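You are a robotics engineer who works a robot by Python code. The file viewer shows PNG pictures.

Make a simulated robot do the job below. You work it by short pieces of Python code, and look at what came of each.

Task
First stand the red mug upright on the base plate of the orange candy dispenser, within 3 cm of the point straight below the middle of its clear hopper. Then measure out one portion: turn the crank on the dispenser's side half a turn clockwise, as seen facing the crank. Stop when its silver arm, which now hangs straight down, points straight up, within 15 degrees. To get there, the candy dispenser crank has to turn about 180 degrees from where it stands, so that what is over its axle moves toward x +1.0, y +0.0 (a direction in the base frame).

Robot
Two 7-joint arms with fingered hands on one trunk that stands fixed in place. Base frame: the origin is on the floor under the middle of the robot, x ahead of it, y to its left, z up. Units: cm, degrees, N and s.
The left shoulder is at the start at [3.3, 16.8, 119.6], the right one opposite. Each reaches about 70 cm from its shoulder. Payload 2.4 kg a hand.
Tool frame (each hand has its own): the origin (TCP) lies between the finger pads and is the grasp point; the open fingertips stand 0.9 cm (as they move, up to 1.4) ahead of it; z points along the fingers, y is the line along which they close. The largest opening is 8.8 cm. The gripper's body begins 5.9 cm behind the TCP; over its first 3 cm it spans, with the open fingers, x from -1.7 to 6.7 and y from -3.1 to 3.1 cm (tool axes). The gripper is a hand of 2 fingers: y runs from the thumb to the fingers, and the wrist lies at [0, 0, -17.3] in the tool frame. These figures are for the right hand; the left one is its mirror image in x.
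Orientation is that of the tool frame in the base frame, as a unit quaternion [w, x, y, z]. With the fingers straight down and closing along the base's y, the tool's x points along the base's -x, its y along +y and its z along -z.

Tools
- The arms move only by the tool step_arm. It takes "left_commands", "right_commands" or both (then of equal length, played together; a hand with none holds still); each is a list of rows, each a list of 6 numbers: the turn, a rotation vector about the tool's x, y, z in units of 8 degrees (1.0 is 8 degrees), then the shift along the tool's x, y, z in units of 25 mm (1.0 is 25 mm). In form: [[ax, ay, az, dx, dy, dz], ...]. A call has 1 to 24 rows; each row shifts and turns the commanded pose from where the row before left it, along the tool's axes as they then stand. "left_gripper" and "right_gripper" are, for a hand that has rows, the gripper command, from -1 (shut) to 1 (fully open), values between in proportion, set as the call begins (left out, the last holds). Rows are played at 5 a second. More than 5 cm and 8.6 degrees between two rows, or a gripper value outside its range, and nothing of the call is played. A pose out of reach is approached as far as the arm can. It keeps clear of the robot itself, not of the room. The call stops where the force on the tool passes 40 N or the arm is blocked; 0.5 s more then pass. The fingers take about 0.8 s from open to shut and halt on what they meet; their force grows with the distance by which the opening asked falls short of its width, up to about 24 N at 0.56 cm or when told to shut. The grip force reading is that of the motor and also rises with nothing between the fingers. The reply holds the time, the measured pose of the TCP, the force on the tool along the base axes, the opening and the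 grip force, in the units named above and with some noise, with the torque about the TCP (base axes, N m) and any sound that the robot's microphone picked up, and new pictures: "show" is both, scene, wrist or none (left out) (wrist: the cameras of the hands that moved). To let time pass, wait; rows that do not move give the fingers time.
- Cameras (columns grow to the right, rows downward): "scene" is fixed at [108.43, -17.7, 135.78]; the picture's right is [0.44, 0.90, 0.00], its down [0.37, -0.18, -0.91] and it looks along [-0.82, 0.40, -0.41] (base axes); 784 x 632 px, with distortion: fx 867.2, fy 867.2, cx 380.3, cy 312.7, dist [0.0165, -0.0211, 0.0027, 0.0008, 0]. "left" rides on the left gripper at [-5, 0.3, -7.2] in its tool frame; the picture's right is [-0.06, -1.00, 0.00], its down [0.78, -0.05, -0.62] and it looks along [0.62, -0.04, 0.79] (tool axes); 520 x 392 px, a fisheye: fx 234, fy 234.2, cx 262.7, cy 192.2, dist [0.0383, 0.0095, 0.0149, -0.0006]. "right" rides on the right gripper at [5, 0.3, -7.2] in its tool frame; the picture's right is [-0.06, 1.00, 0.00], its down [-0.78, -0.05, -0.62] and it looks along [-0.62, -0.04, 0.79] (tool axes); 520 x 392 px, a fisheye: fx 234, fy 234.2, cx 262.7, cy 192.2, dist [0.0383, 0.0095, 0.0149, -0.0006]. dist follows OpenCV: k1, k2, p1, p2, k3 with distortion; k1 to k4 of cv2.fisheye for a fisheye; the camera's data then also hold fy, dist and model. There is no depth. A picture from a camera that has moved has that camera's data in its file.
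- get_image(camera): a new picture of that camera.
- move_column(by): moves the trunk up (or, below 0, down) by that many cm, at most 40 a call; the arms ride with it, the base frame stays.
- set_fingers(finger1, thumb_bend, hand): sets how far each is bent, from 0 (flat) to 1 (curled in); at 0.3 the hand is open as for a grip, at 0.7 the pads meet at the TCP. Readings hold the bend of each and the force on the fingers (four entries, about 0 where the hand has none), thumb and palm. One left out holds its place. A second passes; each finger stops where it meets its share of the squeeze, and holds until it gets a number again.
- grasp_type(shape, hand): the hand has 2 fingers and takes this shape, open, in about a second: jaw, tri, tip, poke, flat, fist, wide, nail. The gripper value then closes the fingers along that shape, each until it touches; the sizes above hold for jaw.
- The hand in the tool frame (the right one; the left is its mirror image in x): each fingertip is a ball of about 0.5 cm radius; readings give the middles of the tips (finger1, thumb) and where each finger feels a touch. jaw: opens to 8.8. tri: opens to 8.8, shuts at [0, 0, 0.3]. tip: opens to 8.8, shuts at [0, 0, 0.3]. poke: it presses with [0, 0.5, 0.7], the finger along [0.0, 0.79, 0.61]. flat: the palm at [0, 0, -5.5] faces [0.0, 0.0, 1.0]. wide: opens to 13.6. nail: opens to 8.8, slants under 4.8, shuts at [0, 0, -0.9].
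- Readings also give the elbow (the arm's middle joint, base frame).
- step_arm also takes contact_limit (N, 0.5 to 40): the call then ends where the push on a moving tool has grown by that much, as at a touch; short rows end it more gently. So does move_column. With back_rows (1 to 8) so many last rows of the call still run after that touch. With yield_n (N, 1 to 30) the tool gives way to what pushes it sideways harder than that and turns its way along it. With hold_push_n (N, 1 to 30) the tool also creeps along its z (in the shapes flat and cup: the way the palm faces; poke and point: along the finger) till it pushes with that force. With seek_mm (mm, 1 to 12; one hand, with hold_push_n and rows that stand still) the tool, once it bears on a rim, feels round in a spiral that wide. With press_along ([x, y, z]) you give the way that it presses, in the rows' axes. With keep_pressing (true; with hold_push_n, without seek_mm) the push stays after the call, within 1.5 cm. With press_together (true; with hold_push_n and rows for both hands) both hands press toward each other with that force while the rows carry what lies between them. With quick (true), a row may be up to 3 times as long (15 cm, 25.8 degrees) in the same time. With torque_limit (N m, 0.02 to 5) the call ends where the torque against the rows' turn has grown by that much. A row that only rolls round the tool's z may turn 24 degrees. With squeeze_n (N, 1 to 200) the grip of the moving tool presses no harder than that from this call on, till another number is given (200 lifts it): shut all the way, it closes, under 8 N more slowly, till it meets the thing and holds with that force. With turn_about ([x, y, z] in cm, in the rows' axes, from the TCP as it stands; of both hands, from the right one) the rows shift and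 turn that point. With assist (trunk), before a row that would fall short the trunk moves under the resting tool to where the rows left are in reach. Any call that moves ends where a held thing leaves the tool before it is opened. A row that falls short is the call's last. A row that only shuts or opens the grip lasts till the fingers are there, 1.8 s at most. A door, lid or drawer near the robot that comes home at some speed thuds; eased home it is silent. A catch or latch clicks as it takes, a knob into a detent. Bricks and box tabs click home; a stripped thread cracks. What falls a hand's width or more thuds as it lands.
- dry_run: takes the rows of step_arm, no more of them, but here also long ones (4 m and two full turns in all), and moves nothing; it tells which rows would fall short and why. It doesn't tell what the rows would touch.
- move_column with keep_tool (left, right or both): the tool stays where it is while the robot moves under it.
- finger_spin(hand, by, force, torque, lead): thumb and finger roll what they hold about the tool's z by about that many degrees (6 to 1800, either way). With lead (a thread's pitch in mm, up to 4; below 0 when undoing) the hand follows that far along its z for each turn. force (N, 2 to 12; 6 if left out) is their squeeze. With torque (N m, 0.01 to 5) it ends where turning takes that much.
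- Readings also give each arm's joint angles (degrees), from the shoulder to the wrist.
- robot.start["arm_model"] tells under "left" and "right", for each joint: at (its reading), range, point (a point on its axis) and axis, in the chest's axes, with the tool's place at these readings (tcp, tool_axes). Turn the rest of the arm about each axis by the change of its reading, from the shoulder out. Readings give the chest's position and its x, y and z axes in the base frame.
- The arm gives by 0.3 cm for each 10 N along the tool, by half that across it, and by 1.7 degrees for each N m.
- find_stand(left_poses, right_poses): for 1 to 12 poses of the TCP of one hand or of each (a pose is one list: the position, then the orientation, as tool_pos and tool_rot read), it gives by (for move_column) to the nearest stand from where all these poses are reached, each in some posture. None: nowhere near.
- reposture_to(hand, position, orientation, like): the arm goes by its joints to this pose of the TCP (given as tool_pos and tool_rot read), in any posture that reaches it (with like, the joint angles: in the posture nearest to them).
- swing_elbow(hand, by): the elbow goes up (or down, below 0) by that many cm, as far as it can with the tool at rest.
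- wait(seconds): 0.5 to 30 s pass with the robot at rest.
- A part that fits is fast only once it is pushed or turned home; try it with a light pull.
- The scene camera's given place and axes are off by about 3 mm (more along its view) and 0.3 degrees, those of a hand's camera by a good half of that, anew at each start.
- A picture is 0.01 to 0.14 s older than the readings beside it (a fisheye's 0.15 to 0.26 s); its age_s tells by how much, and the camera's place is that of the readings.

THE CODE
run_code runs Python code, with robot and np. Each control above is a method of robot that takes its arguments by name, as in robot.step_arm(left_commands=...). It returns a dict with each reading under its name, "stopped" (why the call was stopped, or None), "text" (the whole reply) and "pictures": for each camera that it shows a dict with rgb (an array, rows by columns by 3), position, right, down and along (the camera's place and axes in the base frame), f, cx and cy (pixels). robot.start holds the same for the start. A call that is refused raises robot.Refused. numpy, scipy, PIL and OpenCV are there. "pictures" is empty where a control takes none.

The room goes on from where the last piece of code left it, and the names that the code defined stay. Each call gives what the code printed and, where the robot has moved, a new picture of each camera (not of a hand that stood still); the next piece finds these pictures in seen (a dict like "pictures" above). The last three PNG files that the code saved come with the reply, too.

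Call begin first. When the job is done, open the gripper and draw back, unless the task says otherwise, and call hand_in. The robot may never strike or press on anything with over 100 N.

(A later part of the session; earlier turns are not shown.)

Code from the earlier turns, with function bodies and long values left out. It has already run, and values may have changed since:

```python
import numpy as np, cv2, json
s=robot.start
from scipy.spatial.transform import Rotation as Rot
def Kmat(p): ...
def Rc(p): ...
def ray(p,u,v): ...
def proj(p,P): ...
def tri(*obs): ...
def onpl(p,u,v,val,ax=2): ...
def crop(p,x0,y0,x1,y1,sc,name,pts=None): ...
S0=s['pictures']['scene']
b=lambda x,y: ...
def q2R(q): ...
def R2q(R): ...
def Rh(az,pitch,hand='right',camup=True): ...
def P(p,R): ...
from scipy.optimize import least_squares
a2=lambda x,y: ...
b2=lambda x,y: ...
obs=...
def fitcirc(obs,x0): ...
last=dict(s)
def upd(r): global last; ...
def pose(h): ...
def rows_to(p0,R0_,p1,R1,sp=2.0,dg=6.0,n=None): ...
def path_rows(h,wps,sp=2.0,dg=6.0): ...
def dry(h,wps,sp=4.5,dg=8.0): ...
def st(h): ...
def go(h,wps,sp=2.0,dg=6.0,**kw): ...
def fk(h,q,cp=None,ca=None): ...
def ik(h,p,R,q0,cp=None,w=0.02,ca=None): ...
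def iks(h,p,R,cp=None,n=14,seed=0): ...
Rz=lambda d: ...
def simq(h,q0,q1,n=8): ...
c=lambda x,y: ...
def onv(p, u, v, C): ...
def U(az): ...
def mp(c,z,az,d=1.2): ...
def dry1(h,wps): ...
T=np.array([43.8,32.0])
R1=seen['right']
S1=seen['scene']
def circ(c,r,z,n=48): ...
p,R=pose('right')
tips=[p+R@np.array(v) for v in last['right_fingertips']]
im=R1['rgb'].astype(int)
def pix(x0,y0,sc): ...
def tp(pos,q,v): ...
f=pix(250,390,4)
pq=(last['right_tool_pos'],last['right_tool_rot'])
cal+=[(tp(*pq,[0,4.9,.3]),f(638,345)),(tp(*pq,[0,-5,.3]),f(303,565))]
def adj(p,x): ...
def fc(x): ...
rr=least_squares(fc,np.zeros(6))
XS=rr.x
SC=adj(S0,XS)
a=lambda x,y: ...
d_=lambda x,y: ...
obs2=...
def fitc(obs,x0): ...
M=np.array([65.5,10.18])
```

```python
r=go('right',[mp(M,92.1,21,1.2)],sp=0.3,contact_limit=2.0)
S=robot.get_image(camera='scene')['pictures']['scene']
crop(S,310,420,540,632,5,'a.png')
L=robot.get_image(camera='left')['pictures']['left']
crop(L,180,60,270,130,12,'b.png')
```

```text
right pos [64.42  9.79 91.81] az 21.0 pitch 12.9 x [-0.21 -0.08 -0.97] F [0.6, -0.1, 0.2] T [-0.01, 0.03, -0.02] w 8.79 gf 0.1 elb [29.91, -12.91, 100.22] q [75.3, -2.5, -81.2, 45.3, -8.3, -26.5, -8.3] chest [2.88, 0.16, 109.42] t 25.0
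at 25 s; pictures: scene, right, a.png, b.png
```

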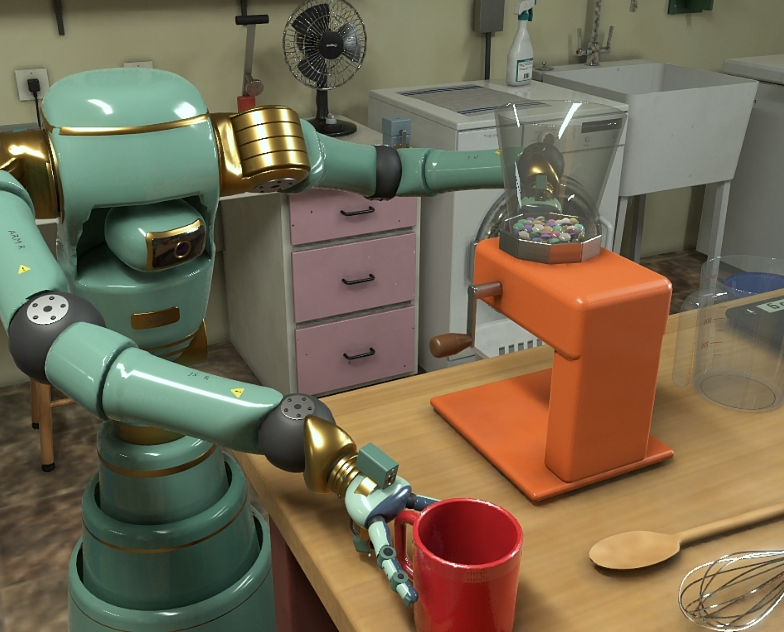

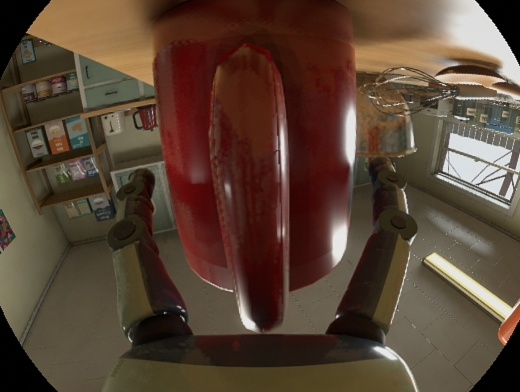

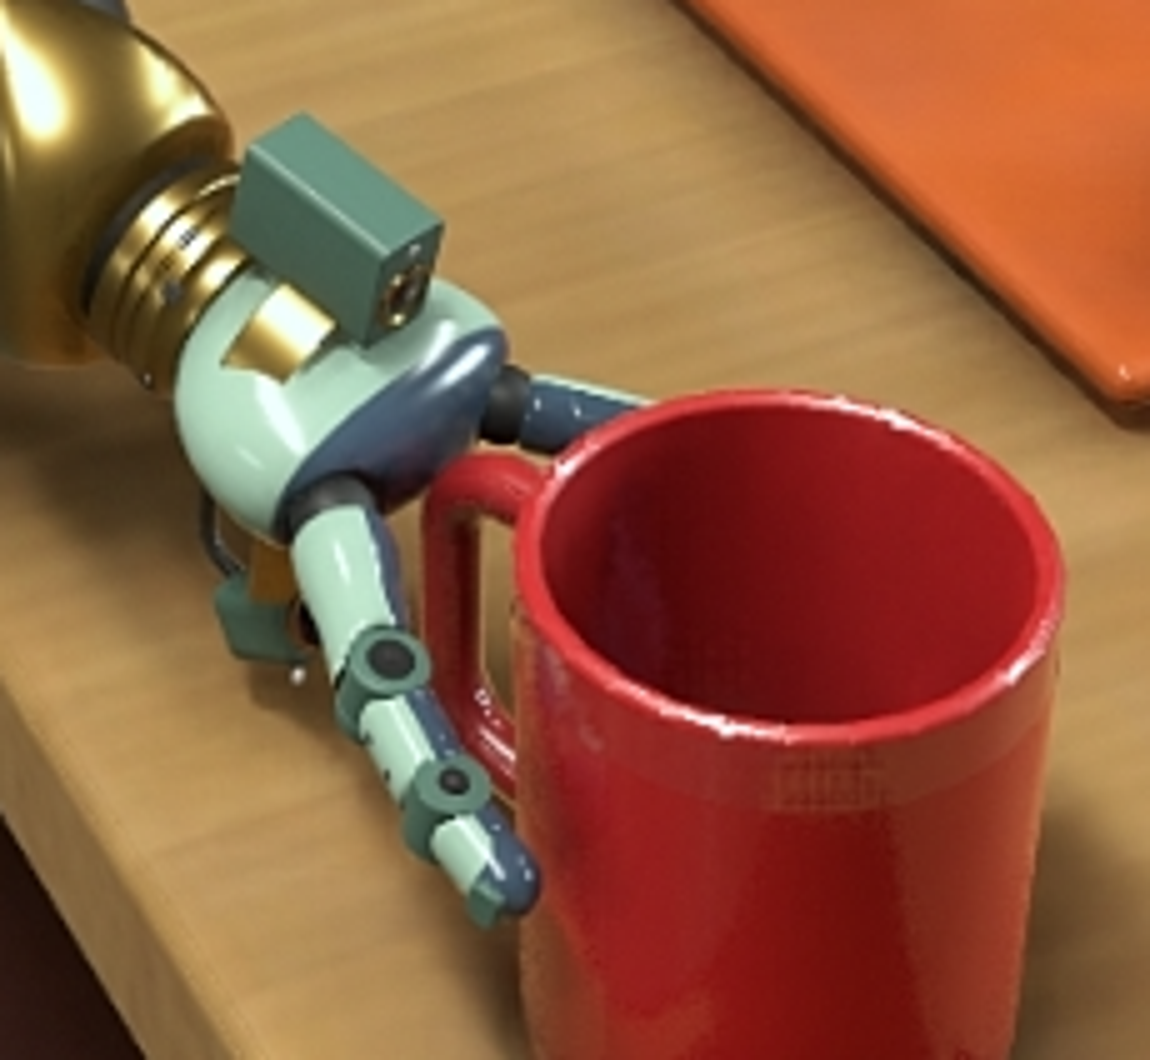

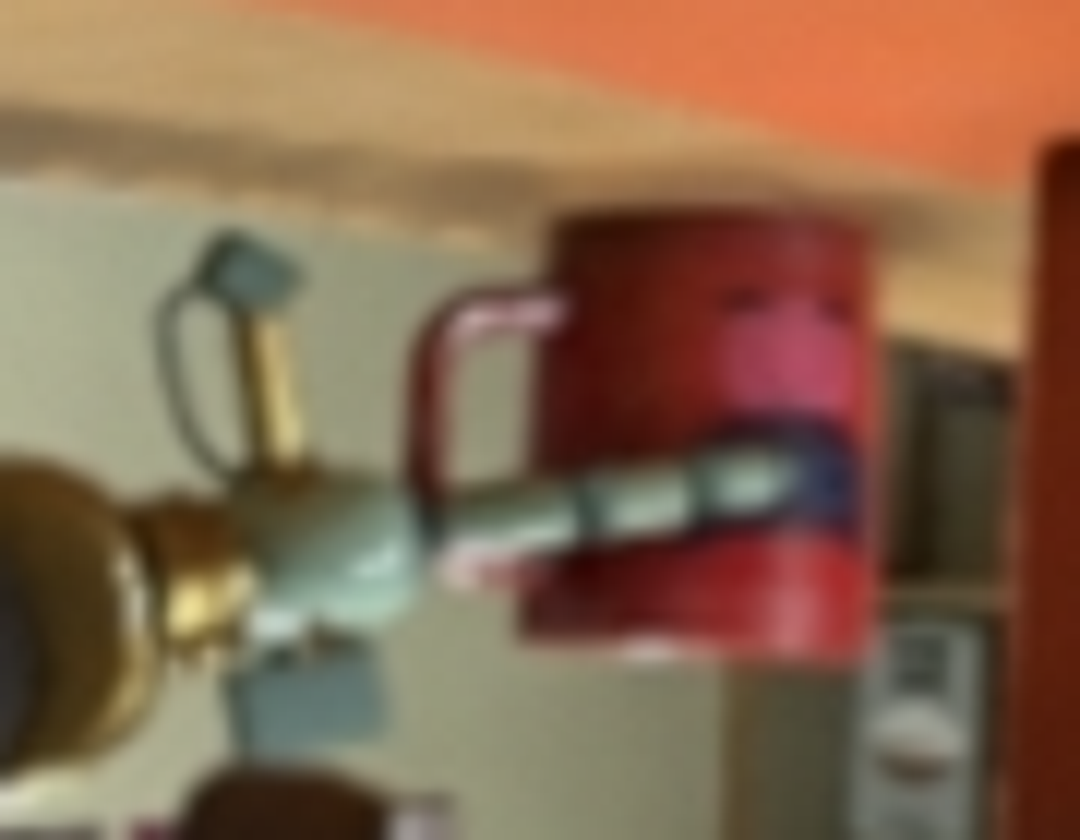

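```python
p,R=pose('right')
r=go('right',[(p+0.3*U(21)+[0,0,0.1],None)],sp=0.15,contact_limit=2.0)
print(r['text'])
r=upd(robot.step_arm(right_commands=[[0]*6]*8,right_gripper=-1,squeeze_n=14)); print(r['text'])
```

```text
right pos [64.61  9.85 91.96] az 21.0 pitch 12.9 x [-0.21 -0.08 -0.97] F [0.0, 0.0, -0.6] T [-0.01, -0.03, -0.03] w 8.79 gf 0.0 elb [29.9, -12.79, 100.37] q [75.6, -3.4, -81.1, 43.3, -8.2, -25.6, -8.3] chest [2.88, 0.16, 109.41] t 25.9
time: 25.9
left_tool_pos: [24.14, 45.85, 98.02]
left_tool_rot: [0.172, 0.78, -0.248, 0.549]
left_contact_force: [0.2, 0.8, 0.2]
left_wrist_torque: [0.02, 0.0, -0.01]
left_grip_width: 8.8
left_grasp_force: 0.1
left_shape: jaw
left_bend: [0.3, 0.3]
left_finger forces: [0.0, 0.0, 0.1, 0.0, 0.0, 0.0]
left_fingertips: [[0.02, 4.82, 0.3], [-0.03, -5.0, 0.27]]
left_joint angles: [127.4, 130.9, -105.6, 95.4, -43.4, 74.5, 17.0]
left_elbow: [-8.63, 39.02, 100.38]
right_tool_pos: [64.61, 9.85, 91.96]
right_tool_rot: [0.613, -0.143, 0.769, 0.113]
right_contact_force: [0.0, 0.0, -0.6]
right_wrist_torque: [-0.01, -0.03, -0.03]
right_grip_width: 8.79
right_grasp_force: 0.0
right_shape: jaw
right_bend: [0.3, 0.3]
right_finger forces: [0.0, 0.0, 0.0, 0.0, 0.1, 0.1]
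right_fingertips: [[0.0, 4.93, 0.42], [0.02, -5.01, 0.3]]
right_joint angles: [75.6, -3.4, -81.1, 43.3, -8.2, -25.6, -8.3]
right_elbow: [29.9, -12.79, 100.37]
right joints allow a turn about the tool's z of: [260.0, -220.0]
trunk travel left (down, up): [-32.2, 52.8]
chest position: [2.88, 0.16, 109.41]
chest axes: [[0.9946, -0.0002, -0.1038], [0.0, 1.0, -0.0021], [0.1038, 0.0021, 0.9946]]
time: 28.5
left_tool_pos: [24.13, 45.85, 98.02]
left_tool_rot: [0.172, 0.78, -0.248, 0.549]
left_contact_force: [0.7, -0.4, -0.2]
left_mean force: [-0.14, 0.19, -0.1]
left_wrist_torque: [0.0, -0.04, 0.0]
left_grip_width: 8.8
left_grasp_force: 0.1
left_shape: jaw
left_bend: [0.3, 0.3]
left_finger forces: [0.1, 0.0, 0.0, 0.1, 0.0, 0.0]
left_fingertips: [[0.02, 4.82, 0.3], [-0.03, -5.0, 0.27]]
left_joint angles: [127.4, 130.9, -105.6, 95.4, -43.4, 74.6, 17.0]
left_elbow: [-8.63, 39.02, 100.38]
right_tool_pos: [64.6, 9.89, 91.95]
right_tool_rot: [0.613, -0.142, 0.769, 0.113]
right_contact_force: [0.8, -0.4, 0.4]
right_mean force: [-0.04, -0.09, -0.04]
right_wrist_torque: [0.02, 0.04, 0.03]
right_grip_width: 6.93
right_grasp_force: 13.9
right_shape: jaw
right_bend: [0.39, 0.39]
right_finger forces: [13.7, 0.0, 0.0, 0.1, 13.5, 0.1]
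right_fingertips: [[-0.11, 3.95, 0.44], [0.07, -4.0, 0.32]]
right_touch: [[0.05, 3.68, 0.37], [-0.06, -3.68, 0.16]]
right_joint angles: [75.6, -3.4, -81.1, 43.3, -8.2, -25.6, -8.3]
right_elbow: [29.9, -12.79, 100.37]
right joints allow a turn about the tool's z of: [260.0, -220.0]
trunk travel left (down, up): [-32.2, 52.8]
chest position: [2.88, 0.16, 109.41]
chest axes: [[0.9946, -0.0002, -0.1038], [0.0, 1.0, -0.0021], [0.1038, 0.0021, 0.9946]]
at 29 s; pictures: scene, right
```

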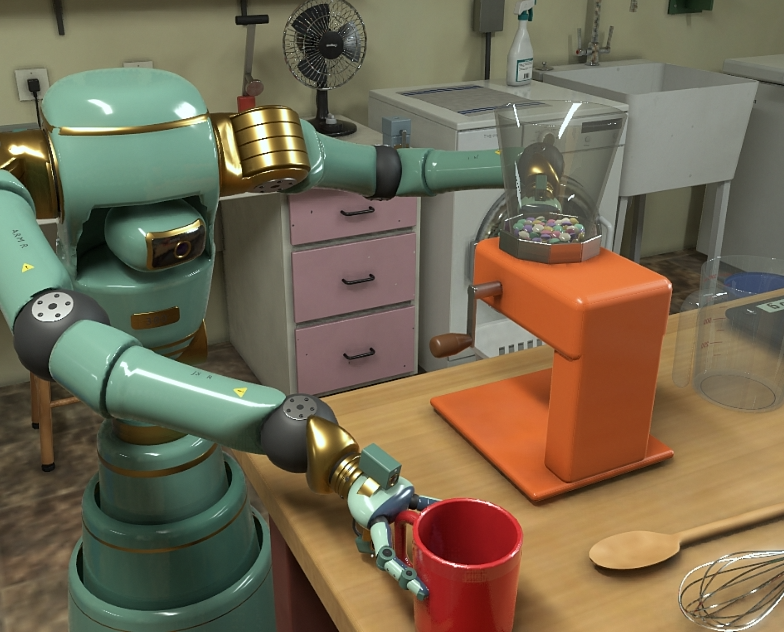

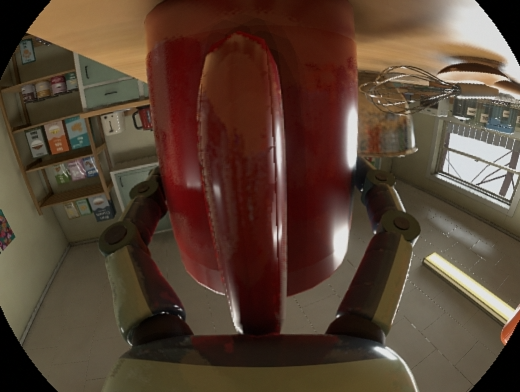

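```python
RG=seen['right']
r=upd(robot.step_arm(right_commands=[[0]*6]*4,right_gripper=-1,squeeze_n=21)); st('right')
pG,RGr=pose('right')
r=go('right',[(pG+[0,0,2.5],None)],sp=0.4)
r=upd(robot.wait(seconds=1.0)); print({k:v for k,v in r.items() if k.startswith('right')})
L=robot.get_image(camera='left')['pictures']['left']
crop(L,180,60,270,140,12,'b.png')
```

```text
right pos [64.6   9.87 91.95] az 20.9 pitch 12.9 x [-0.21 -0.08 -0.97] F [-0.4, 0.0, 0.2] T [0.04, -0.01, 0.03] w 6.82 gf 21.2 elb [29.9, -12.79, 100.37] q [75.6, -3.4, -81.1, 43.3, -8.2, -25.6, -8.3] chest [2.88, 0.15, 109.41] t 29.4
right pos [64.56  9.89 94.39] az 20.6 pitch 13.0 x [-0.21 -0.08 -0.97] F [-0.4, 0.1, -3.2] T [0.0, 0.02, 0.02] w 6.82 gf 21.2 elb [30.46, -13.25, 101.43] q [78.7, -1.6, -81.9, 48.0, -1.2, -29.3, -12.6] chest [2.9, 0.21, 109.4] t 31.1
{'right_tool_pos': [64.56, 9.89, 94.38], 'right_tool_rot': [0.613, -0.14, 0.77, 0.111], 'right_contact_force': [0.1, 0.6, -3.6], 'right_mean force': [-0.36, 0.0, -2.86], 'right_wrist_torque': [-0.03, 0.01, 0.01], 'right_grip_width': 6.82, 'right_grasp_force': 20.9, 'right_shape': 'jaw', 'right_bend': [0.4, 0.4], 'right_finger forces': [19.7, 0.1, 0.1, 0.0, 19.6, 0.0], 'right_fingertips': [[-0.11, 3.95, 0.44], [0.06, -4.05, 0.38]], 'right_touch': [[-0.01, 3.74, 0.44], [0.0, -3.66, 0.14]], 'right_joint angles': [78.7, -1.6, -81.9, 48.0, -1.3, -29.2, -12.5], 'right_elbow': [30.46, -13.25, 101.43]}
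at 32 s; pictures: scene, right, b.png
```

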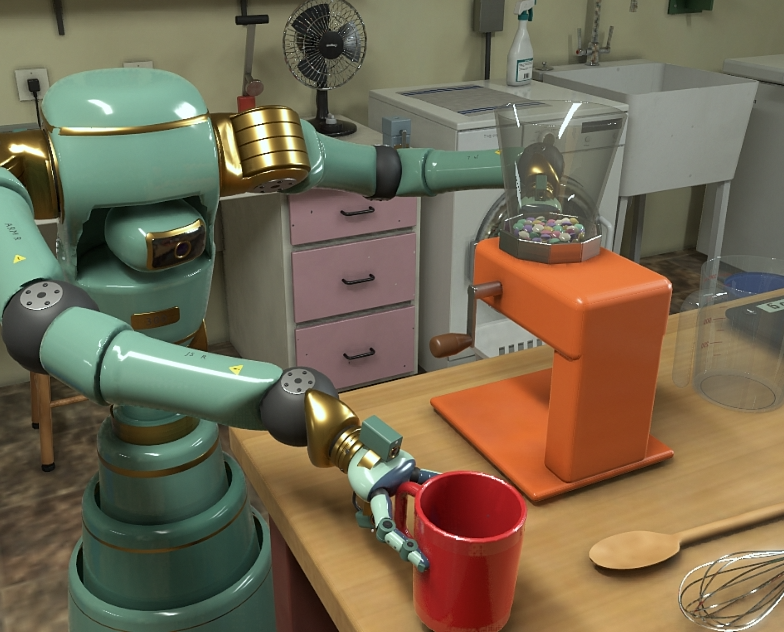

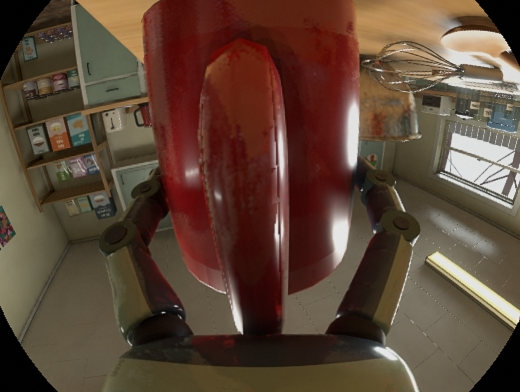

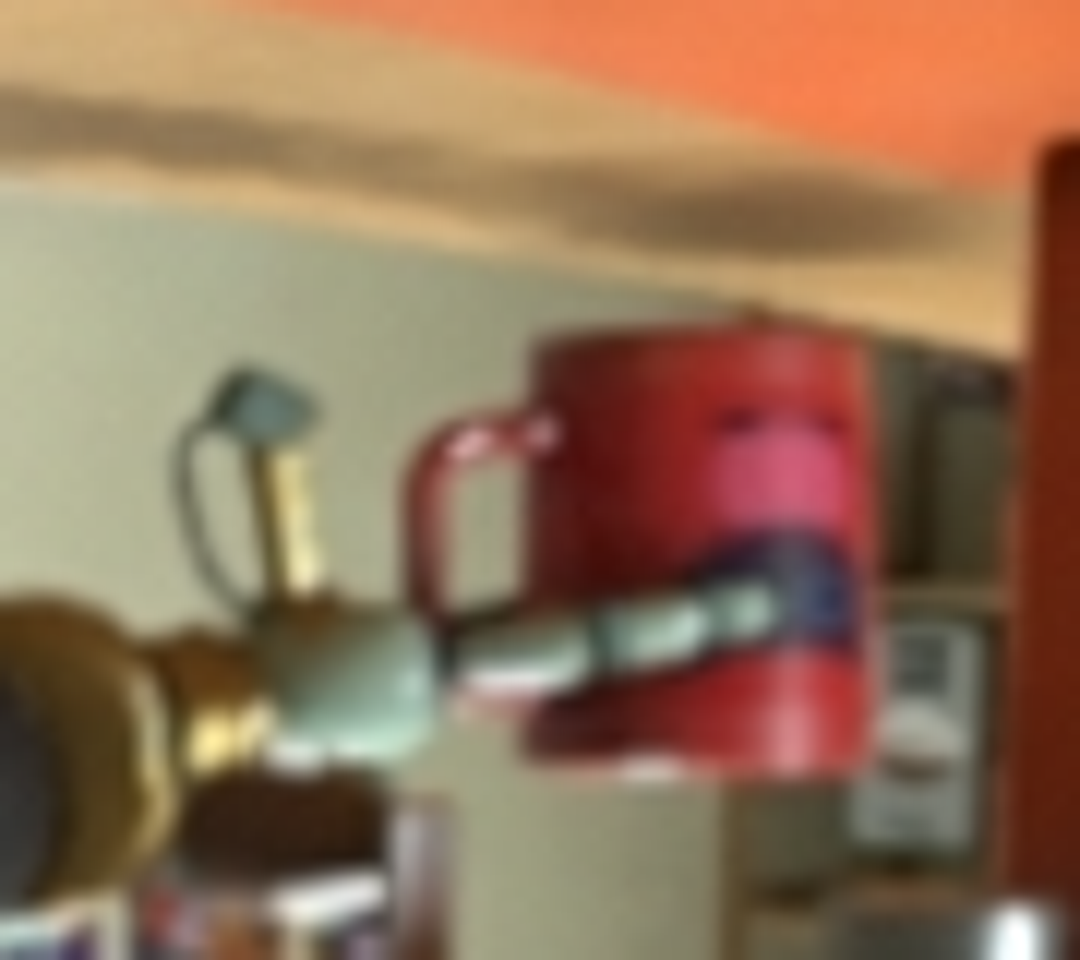

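```python
D=1.0
wps=[mp([50,9.5],95,30,D),mp([38,11.5],95,45,D),mp([35,19],95,48,D),mp([35,26],95,43,D)]
dry1('right',wps+[mp([39,30.5],94.1,40,D),mp(T,94.1,40,D)])
for w in wps[:2]: go('right',[w],sp=1.2,dg=2.5)
```

```text
every row is in reach
right fingertips at the last pose, as now bent (base frame): [[40.7, 34.5, 94.0], [45.8, 28.5, 94.0]]
right pos [49.18  9.02 95.18] az 29.9 pitch 13.4 x [-0.2  -0.12 -0.97] F [-0.2, -0.3, -2.7] T [0.01, 0.03, 0.02] w 6.81 gf 21.6 elb [28.7, -24.07, 99.28] q [73.1, 21.4, -85.5, 105.8, -3.9, -55.0, -11.9] chest [2.86, 0.16, 109.36] t 35.2
right pos [37.25 10.68 94.86] az 45.1 pitch 13.0 x [-0.16 -0.16 -0.97] F [0.1, 0.6, -2.1] T [-0.01, 0.02, 0.01] w 6.81 gf 20.4 elb [27.31, -26.31, 97.64] q [69.4, 26.7, -90.3, 128.3, -7.5, -57.8, -14.4] chest [2.82, 0.22, 109.22] t 37.9
at 38 s; pictures: scene, right
```

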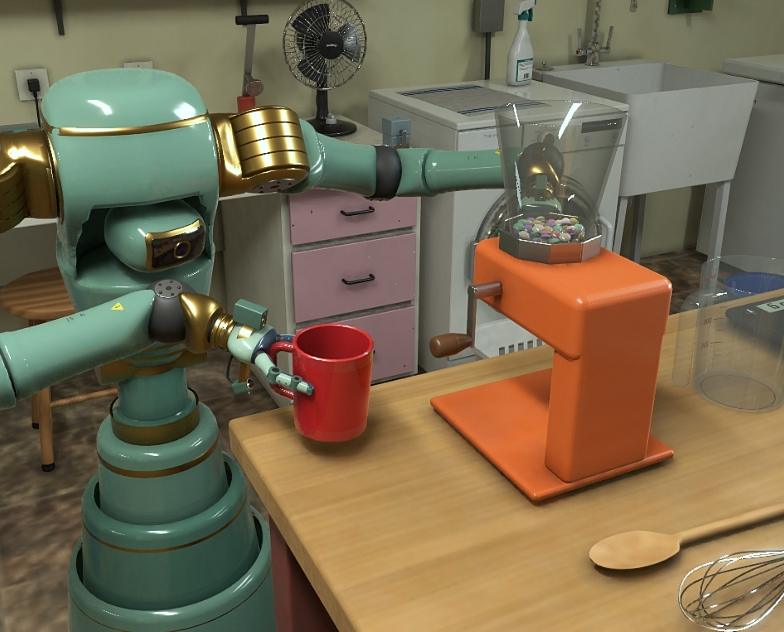

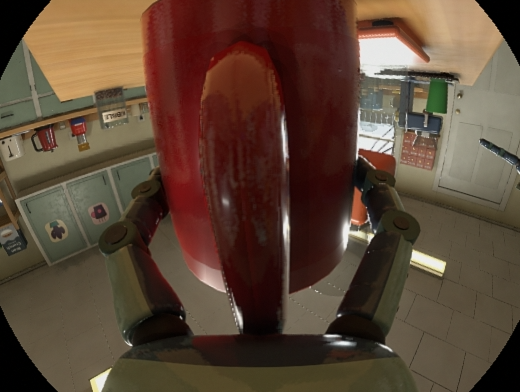

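```python
for w in wps[2:]+[mp([37,28.5],94.6,41,D)]: go('right',[w],sp=1.0,dg=2.5,contact_limit=5)
robot.wait(seconds=0.5)
L=robot.get_image(camera='left')['pictures']['left']
crop(L,130,10,330,190,6,'b.png')
S=robot.get_image(camera='scene')['pictures']['scene']
crop(S,340,220,600,460,4,'a.png')
```

```text
right pos [34.16 18.18 94.97] az 48.1 pitch 12.6 x [-0.14 -0.16 -0.98] F [-1.2, -0.2, -3.9] T [0.0, -0.02, 0.03] w 6.81 gf 21.0 elb [28.49, -18.97, 96.6] q [68.3, 10.2, -91.8, 120.7, -8.8, -63.8, -15.5] chest [2.67, 0.31, 109.32] t 41.6
right pos [34.22 25.36 95.02] az 43.0 pitch 13.4 x [-0.17 -0.16 -0.97] F [0.8, 0.7, -4.1] T [-0.02, 0.0, 0.0] w 6.81 gf 21.2 elb [27.99, -10.75, 96.55] q [67.7, -7.2, -91.4, 104.2, -9.1, -69.7, -14.7] chest [2.81, 0.32, 109.33] t 44.8
right pos [36.38 27.87 94.51] az 41.2 pitch 12.9 x [-0.17 -0.15 -0.97] F [-0.2, 0.3, -3.2] T [-0.01, 0.02, -0.03] w 6.81 gf 21.4 elb [27.45, -8.54, 96.71] q [67.5, -12.4, -90.5, 93.7, -10.0, -65.9, -13.8] chest [2.82, 0.33, 109.33] t 46.5
at 47 s; pictures: scene, right, b.png, a.png
```

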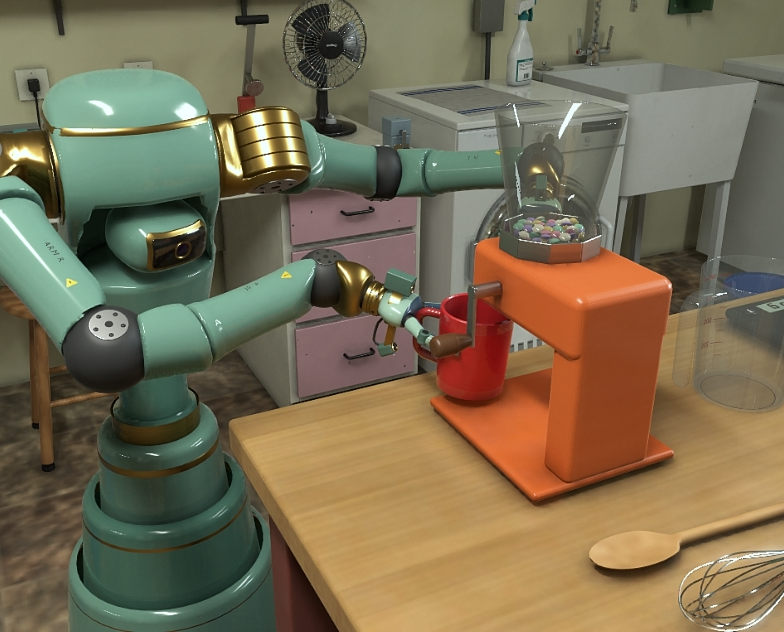

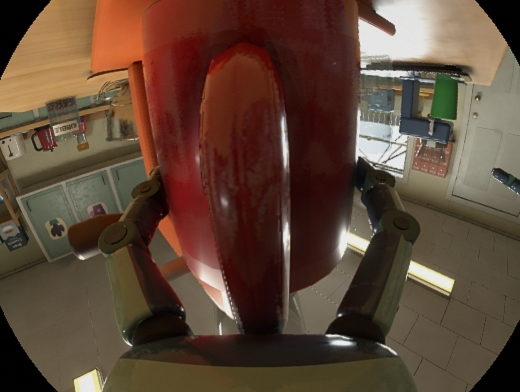

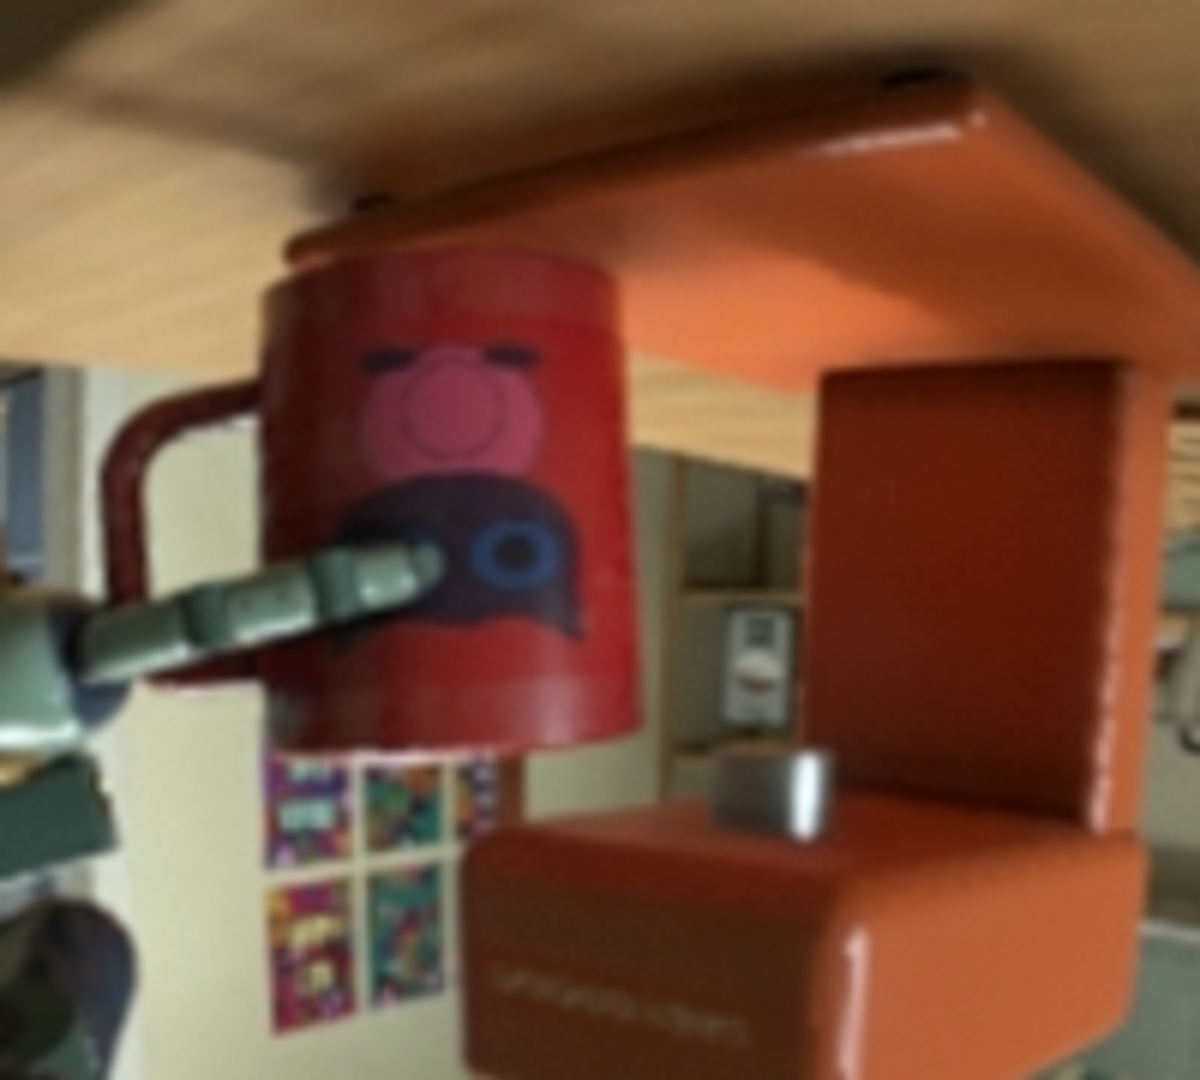

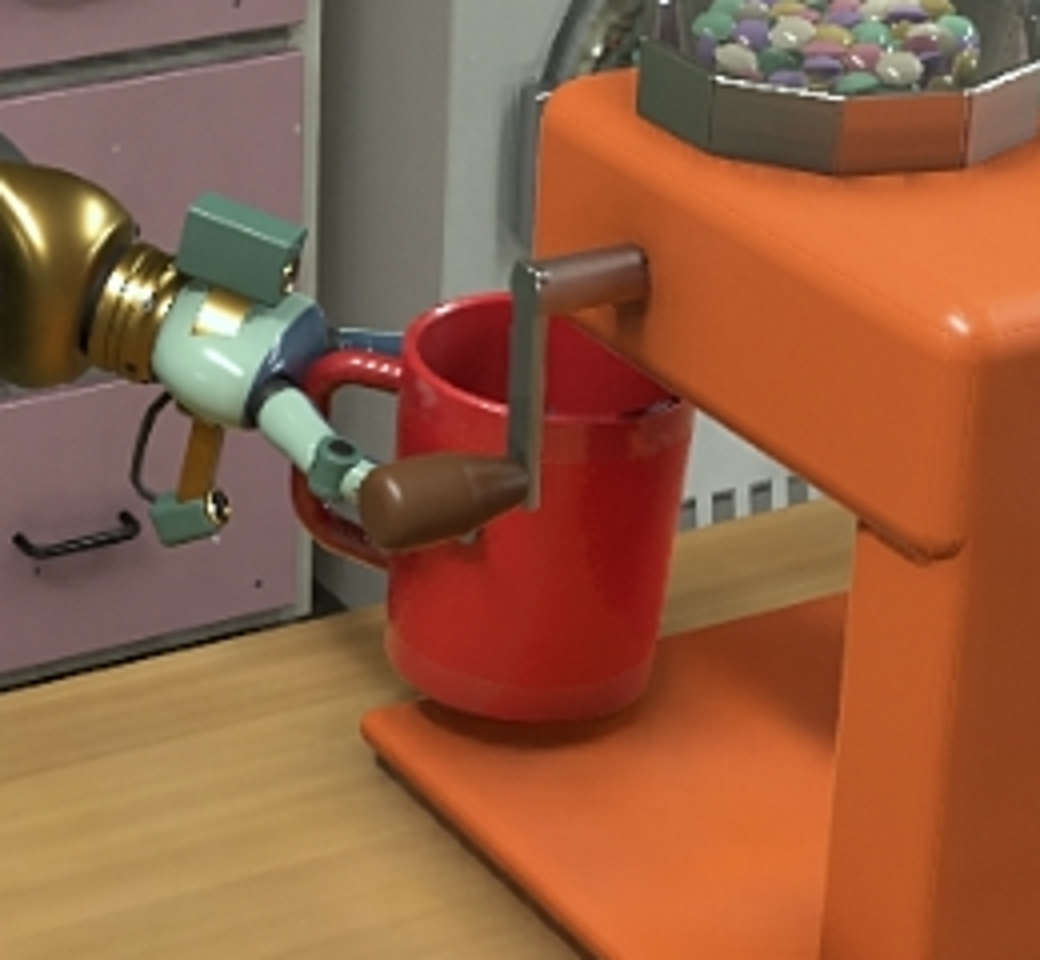

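```python
e=lambda x,y:(L,)+pix(130,10,6)(x,y)
p,R=pose('right'); C=(p+1.0*U(41))[:2]
pts={n:onv(*e(*xy),C) for n,xy in dict(rimL=(266,742),rimR=(643,724),botL=(263,295),botR=(617,280)).items()}
for n,v in pts.items(): print(n,v)
top=(pts['rimL']+pts['rimR'])/2;bot=(pts['botL']+pts['botR'])/2
print(top,bot,'tilt',np.degrees(np.arctan2((top-bot)@U(41),(top-bot)[2])), 'C',C)
print('spout',onv(*e(715,752),T),onv(*e(833,752),T), onv(*e(790,752),T-1.4*U(-35)[:2]))
S2=adj(S,XS); g=lambda x,y:(S2,)+pix(340,220,4)(x,y)
print('scene: rim L',onv(*g(401,345),C),'bot L',onv(*g(387,650),C),'bot R',onv(*g(650,675),C),'R high',onv(*g(692,410),C))
print('box top front',onv(*e(115,850),(p-5.5*U(41))[:2]))
```

```text
rimL [34.34 25.98 98.09]
rimR [40.18 31.3  97.71]
botL [34.18 25.83 88.9 ]
botR [39.47 30.66 88.36]
[37.26 28.64 97.9 ] [36.83 28.24 88.63] tilt 3.6485301978834475 C [37.13 28.53]
spout [43.13 31.03 98.46] [44.67 33.26 98.33] [42.95 33.23 98.27]
scene: rim L [35.06 25.31 97.86] bot L [34.98 25.18 88.53] bot R [38.94 31.31 88.21] R high [39.3  31.87 96.36]
box top front [ 31.77  24.   100.22]
at 47 s; pictures: none, as the robot has not moved
```

```python
PIT=10
go('right',[mp([37.8,29.3],94.05,40,D)],sp=0.4,dg=1.0,contact_limit=3)
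go('right',[mp([39.2,30.2],94.0,40,D)],sp=0.4,dg=1.0,contact_limit=3)
L=robot.get_image(camera='left')['pictures']['left']
crop(L,130,10,330,190,6,'b.png')
```

```text
right pos [37.11 28.5  94.03] az 40.0 pitch 9.9 x [-0.14 -0.11 -0.99] F [0.1, 0.1, -2.2] T [0.0, 0.01, 0.0] w 6.81 gf 21.2 elb [26.7, -7.47, 96.21] q [65.8, -13.9, -91.5, 89.0, -15.8, -63.2, -10.4] chest [2.82, 0.33, 109.33] t 48.2
right pos [38.43 29.77 94.03] az 40.0 pitch 9.6 x [-0.13 -0.11 -0.99] F [-0.2, -0.3, -2.2] T [0.0, -0.01, 0.02] w 6.81 gf 21.1 elb [26.66, -6.63, 96.89] q [66.6, -16.2, -90.8, 83.3, -15.4, -59.9, -10.4] chest [2.82, 0.34, 109.33] t 49.6
at 50 s; pictures: scene, right, b.png
```

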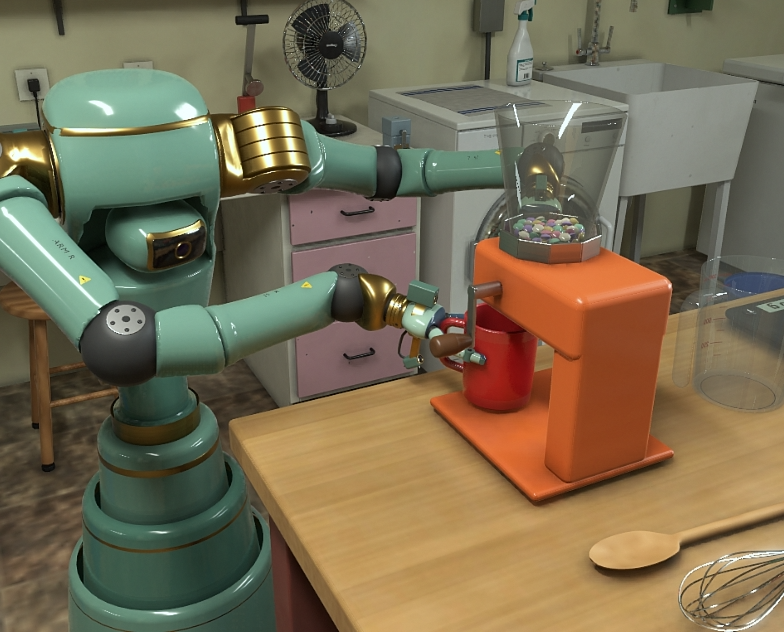

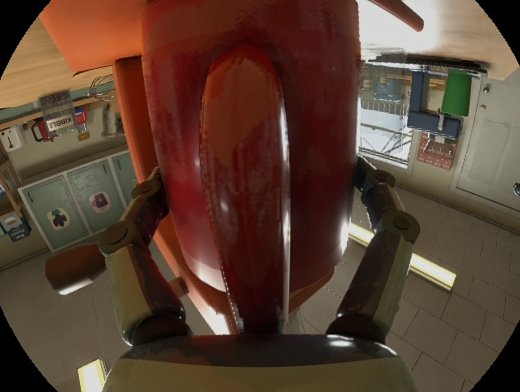

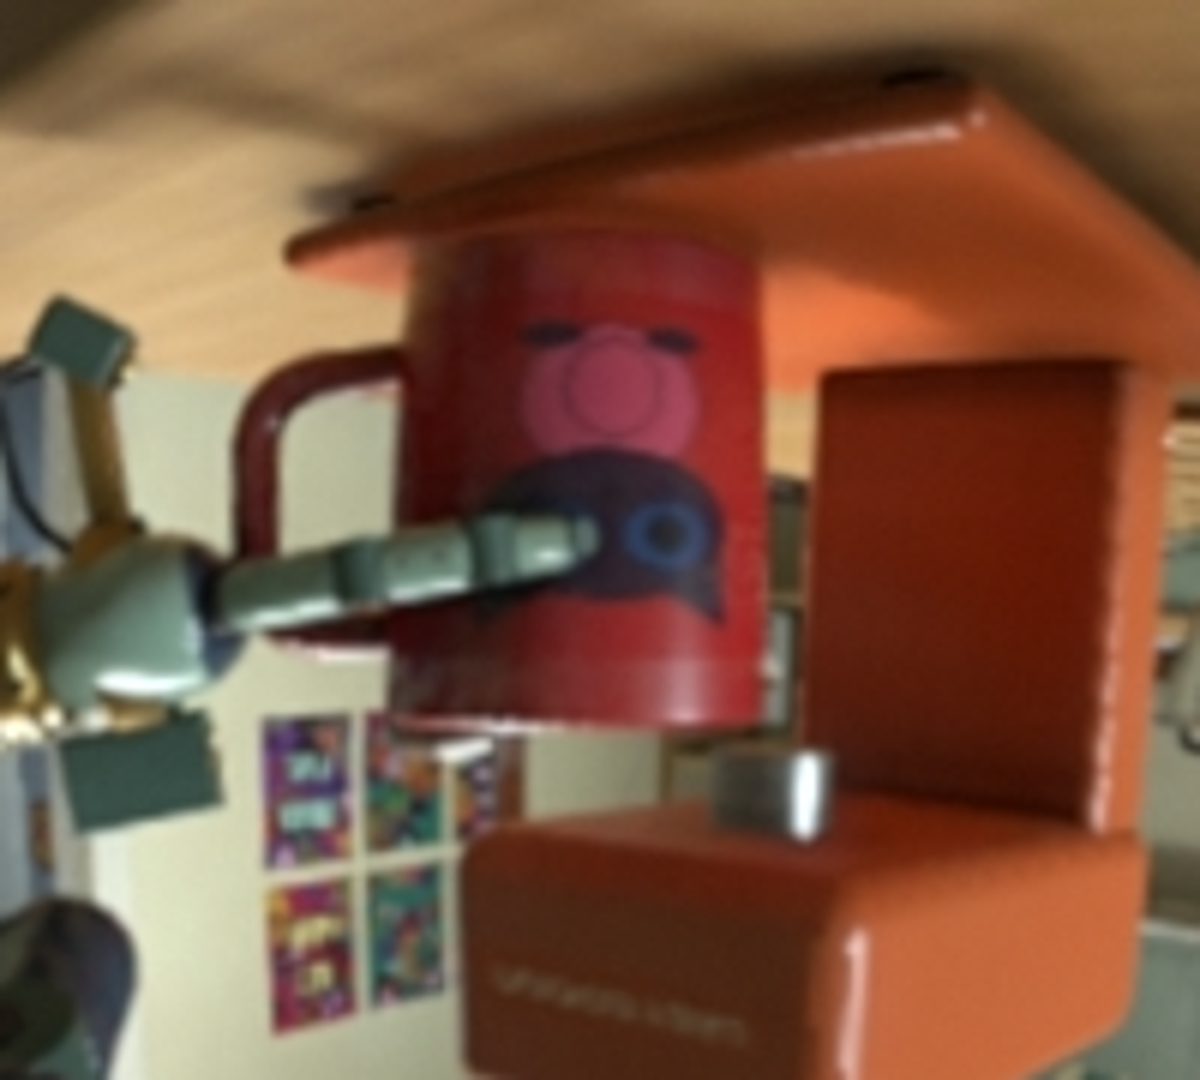

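```python
T=np.array([43.85,32.05])
go('right',[mp(T,93.95,40,D)],sp=0.4,dg=1.0,contact_limit=3)
r=upd(robot.wait(seconds=0.6)); st('right'); print(r['right_mean force'])
L=robot.get_image(camera='left')['pictures']['left']
crop(L,150,10,350,190,6,'b.png')
```

```text
right pos [42.9  31.38 93.92] az 39.8 pitch 10.3 x [-0.13 -0.12 -0.98] F [0.5, -0.9, -2.9] T [-0.03, 0.02, 0.03] w 6.81 gf 20.6 elb [26.33, -4.56, 98.31] q [68.9, -20.6, -88.3, 67.8, -13.8, -48.9, -10.0] chest [2.83, 0.35, 109.33] t 52.6
right pos [42.9  31.36 93.9 ] az 40.0 pitch 10.3 x [-0.13 -0.12 -0.98] F [-0.6, 0.0, -2.3] T [0.0, -0.01, 0.03] w 6.81 gf 20.8 elb [26.33, -4.56, 98.31] q [68.8, -20.6, -88.3, 67.9, -13.8, -49.0, -10.0] chest [2.83, 0.35, 109.33] t 53.2
[-0.05, -0.26, -3.04]
at 53 s; pictures: scene, right, b.png
```

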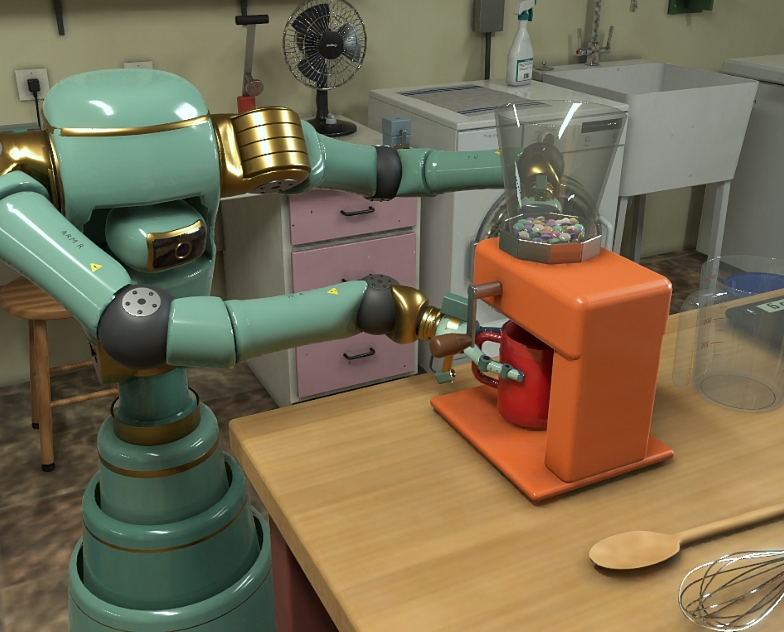

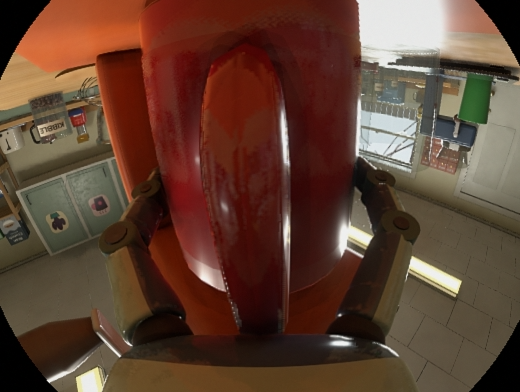

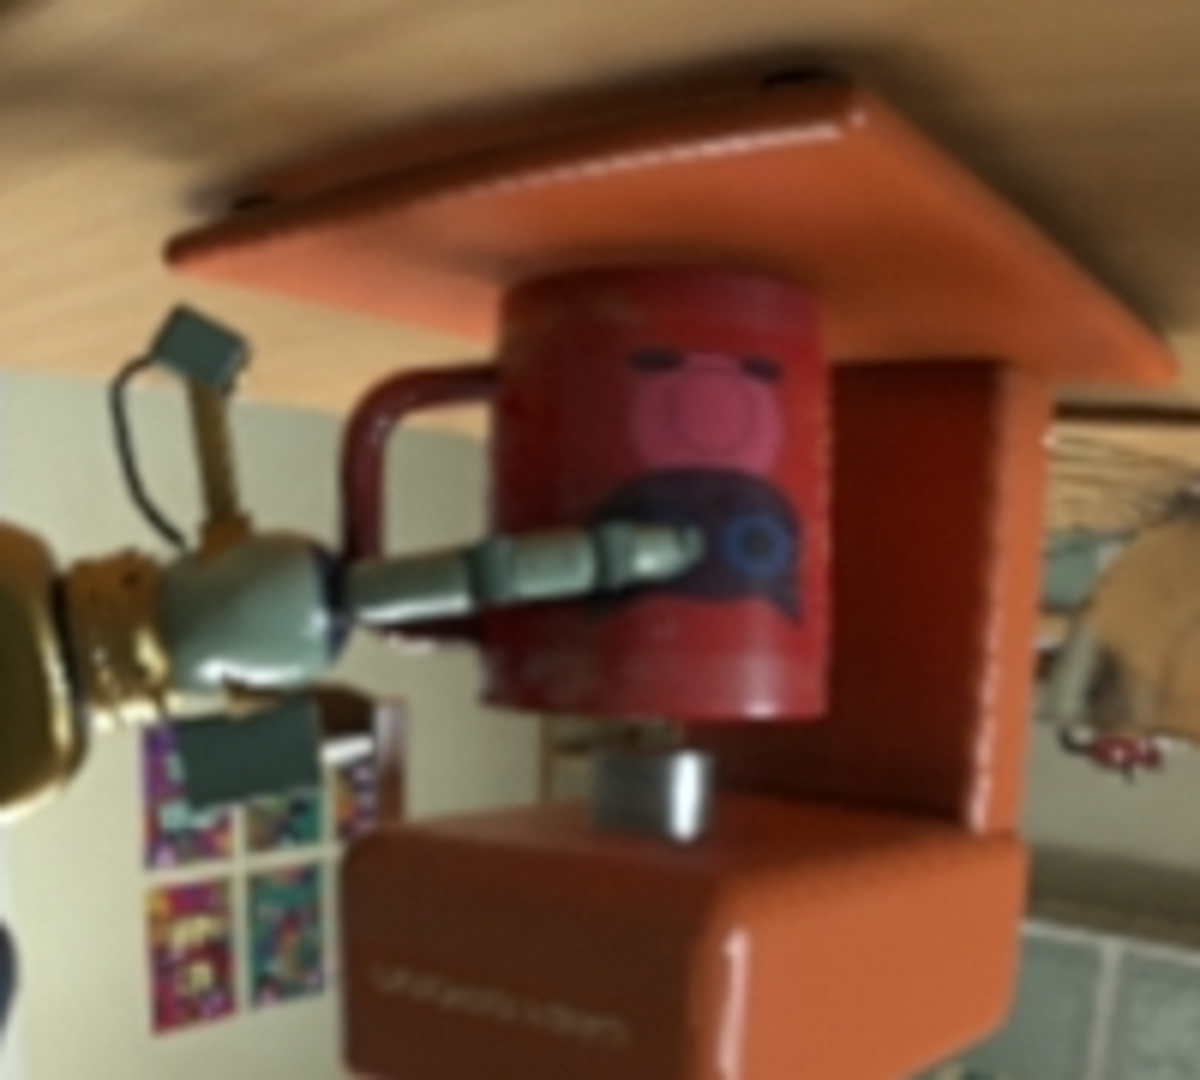

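```python
p,R=pose('right')
r=go('right',[(p+[0,0,-0.9],None)],sp=0.07,contact_limit=3)
r=upd(robot.wait(seconds=0.8)); st('right'); print(r['right_mean force'])
```

```text
STOPPED stopped in row 10 (right hand): the force on the tool changed by as much as was asked; the commanded pose now lies on the row's line, as far along as the tool got
time: 55.8
left_tool_pos: [24.14, 45.83, 98.03]
left_tool_rot: [0.171, 0.779, -0.248, 0.549]
left_contact_force: [-0.2, -0.4, 0.4]
left_wrist_torque: [0.0, 0.03, 0.0]
left_grip_width: 8.8
left_grasp_force: 0.1
left_shape: jaw
left_bend: [0.3, 0.3]
left_finger forces: [0.1, 0.1, 0.0, 0.0, 0.0, 0.0]
left_fingertips: [[0.02, 4.82, 0.3], [-0.03, -5.0, 0.27]]
left_joint angles: [127.2, 130.9, -105.3, 95.7, -43.4, 74.5, 17.3]
left_elbow: [-8.54, 38.93, 100.33]
right_tool_pos: [43.06, 31.26, 93.55]
right_tool_rot: [0.605, -0.262, 0.72, 0.218]
right_contact_force: [0.4, -0.7, -0.3]
right_wrist_torque: [0.01, 0.02, 0.01]
right_grip_width: 6.79
right_grasp_force: 21.1
right_shape: jaw
right_bend: [0.4, 0.4]
right_finger forces: [19.1, 0.0, 0.0, 0.0, 19.8, 0.0]
right_fingertips: [[-0.11, 3.95, 0.44], [0.06, -4.05, 0.38]]
right_touch: [[0.04, 3.7, 0.37], [0.0, -3.64, 0.1]]
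right_joint angles: [68.3, -20.6, -88.4, 67.2, -14.6, -48.4, -9.5]
right_elbow: [26.18, -4.51, 98.05]
right joints allow a turn about the tool's z of: [200.0, -180.0]
trunk travel left (down, up): [-32.1, 52.9]
chest position: [2.81, 0.32, 109.33]
chest axes: [[0.9946, -0.0003, -0.104], [0.0, 1.0, -0.0026], [0.104, 0.0026, 0.9946]]
stopped in row 10 (right hand): the force on the tool changed by as much as was asked; the commanded pose now lies on the row's line, as far along as the tool got
right pos [43.06 31.26 93.55] az 39.8 pitch 10.0 x [-0.13 -0.11 -0.98] F [0.4, -0.7, -0.3] T [0.01, 0.02, 0.01] w 6.79 gf 21.1 elb [26.18, -4.51, 98.05] q [68.3, -20.6, -88.4, 67.2, -14.6, -48.4, -9.5] chest [2.81, 0.32, 109.33] t 55.8
right pos [43.05 31.28 93.55] az 39.8 pitch 10.0 x [-0.13 -0.11 -0.98] F [0.9, -1.7, 0.3] T [0.03, 0.04, 0.07] w 6.79 gf 21.2 elb [26.18, -4.51, 98.05] q [68.3, -20.6, -88.4, 67.1, -14.6, -48.3, -9.5] chest [2.81, 0.31, 109.33] t 56.6
[0.61, -0.75, -0.02]
at 57 s; pictures: scene, right
```

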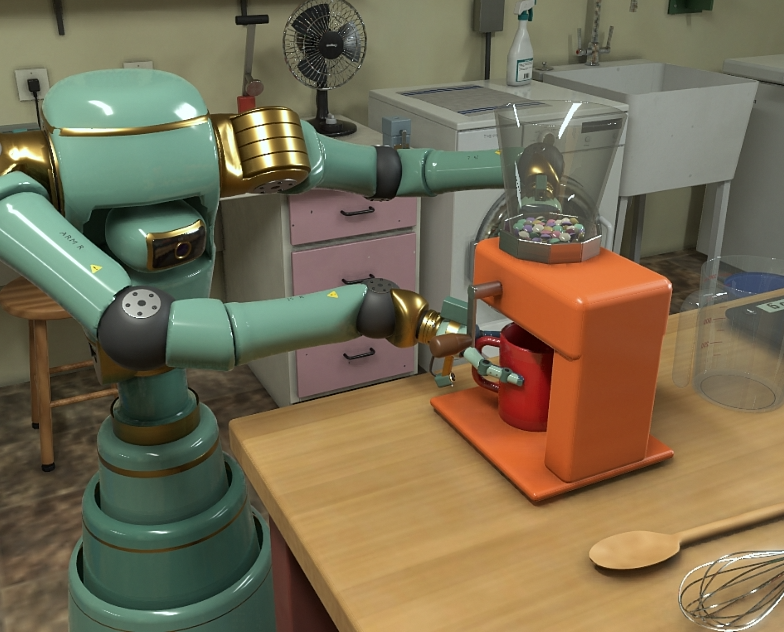

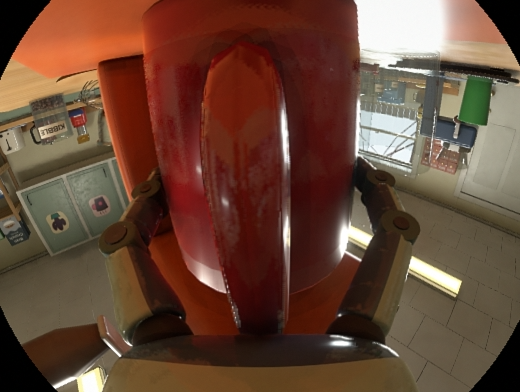

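```python
r=upd(robot.step_arm(right_commands=[[0]*6]*6,right_gripper=1)); st('right')
p,R=pose('right')
r=go('right',[(p-3*U(40)+[0,0,0.3],None)],sp=0.5,contact_limit=3)
if not r['stopped']: r=go('right',[(p-11*U(40)+[0,0,0.6],None)],sp=1.0,contact_limit=3)
L=robot.get_image(camera='left')['pictures']['left']
crop(L,150,10,350,190,6,'b.png')
```

```text
right pos [43.03 31.29 93.55] az 39.7 pitch 10.0 x [-0.13 -0.11 -0.98] F [-0.6, -0.2, 0.1] T [0.0, 0.0, 0.02] w 8.69 gf 0.0 elb [26.18, -4.51, 98.05] q [68.3, -20.6, -88.4, 67.1, -14.6, -48.4, -9.5] chest [2.8, 0.32, 109.33] t 58.5
right pos [40.82 29.39 93.76] az 39.8 pitch 10.1 x [-0.13 -0.12 -0.98] F [0.1, -0.4, 0.0] T [0.02, 0.01, 0.02] w 8.69 gf 0.1 elb [26.79, -7.02, 96.85] q [67.0, -15.7, -89.1, 79.3, -14.6, -55.4, -11.2] chest [2.79, 0.31, 109.33] t 60.3
right pos [34.44 24.26 94.12] az 39.8 pitch 10.1 x [-0.13 -0.12 -0.98] F [0.8, 0.0, -0.1] T [-0.01, -0.01, 0.05] w 8.69 gf 0.1 elb [27.09, -11.05, 94.89] q [63.8, -6.0, -92.3, 104.7, -17.0, -71.3, -13.3] chest [2.79, 0.28, 109.29] t 63.9
at 64 s; pictures: scene, right, b.png
```

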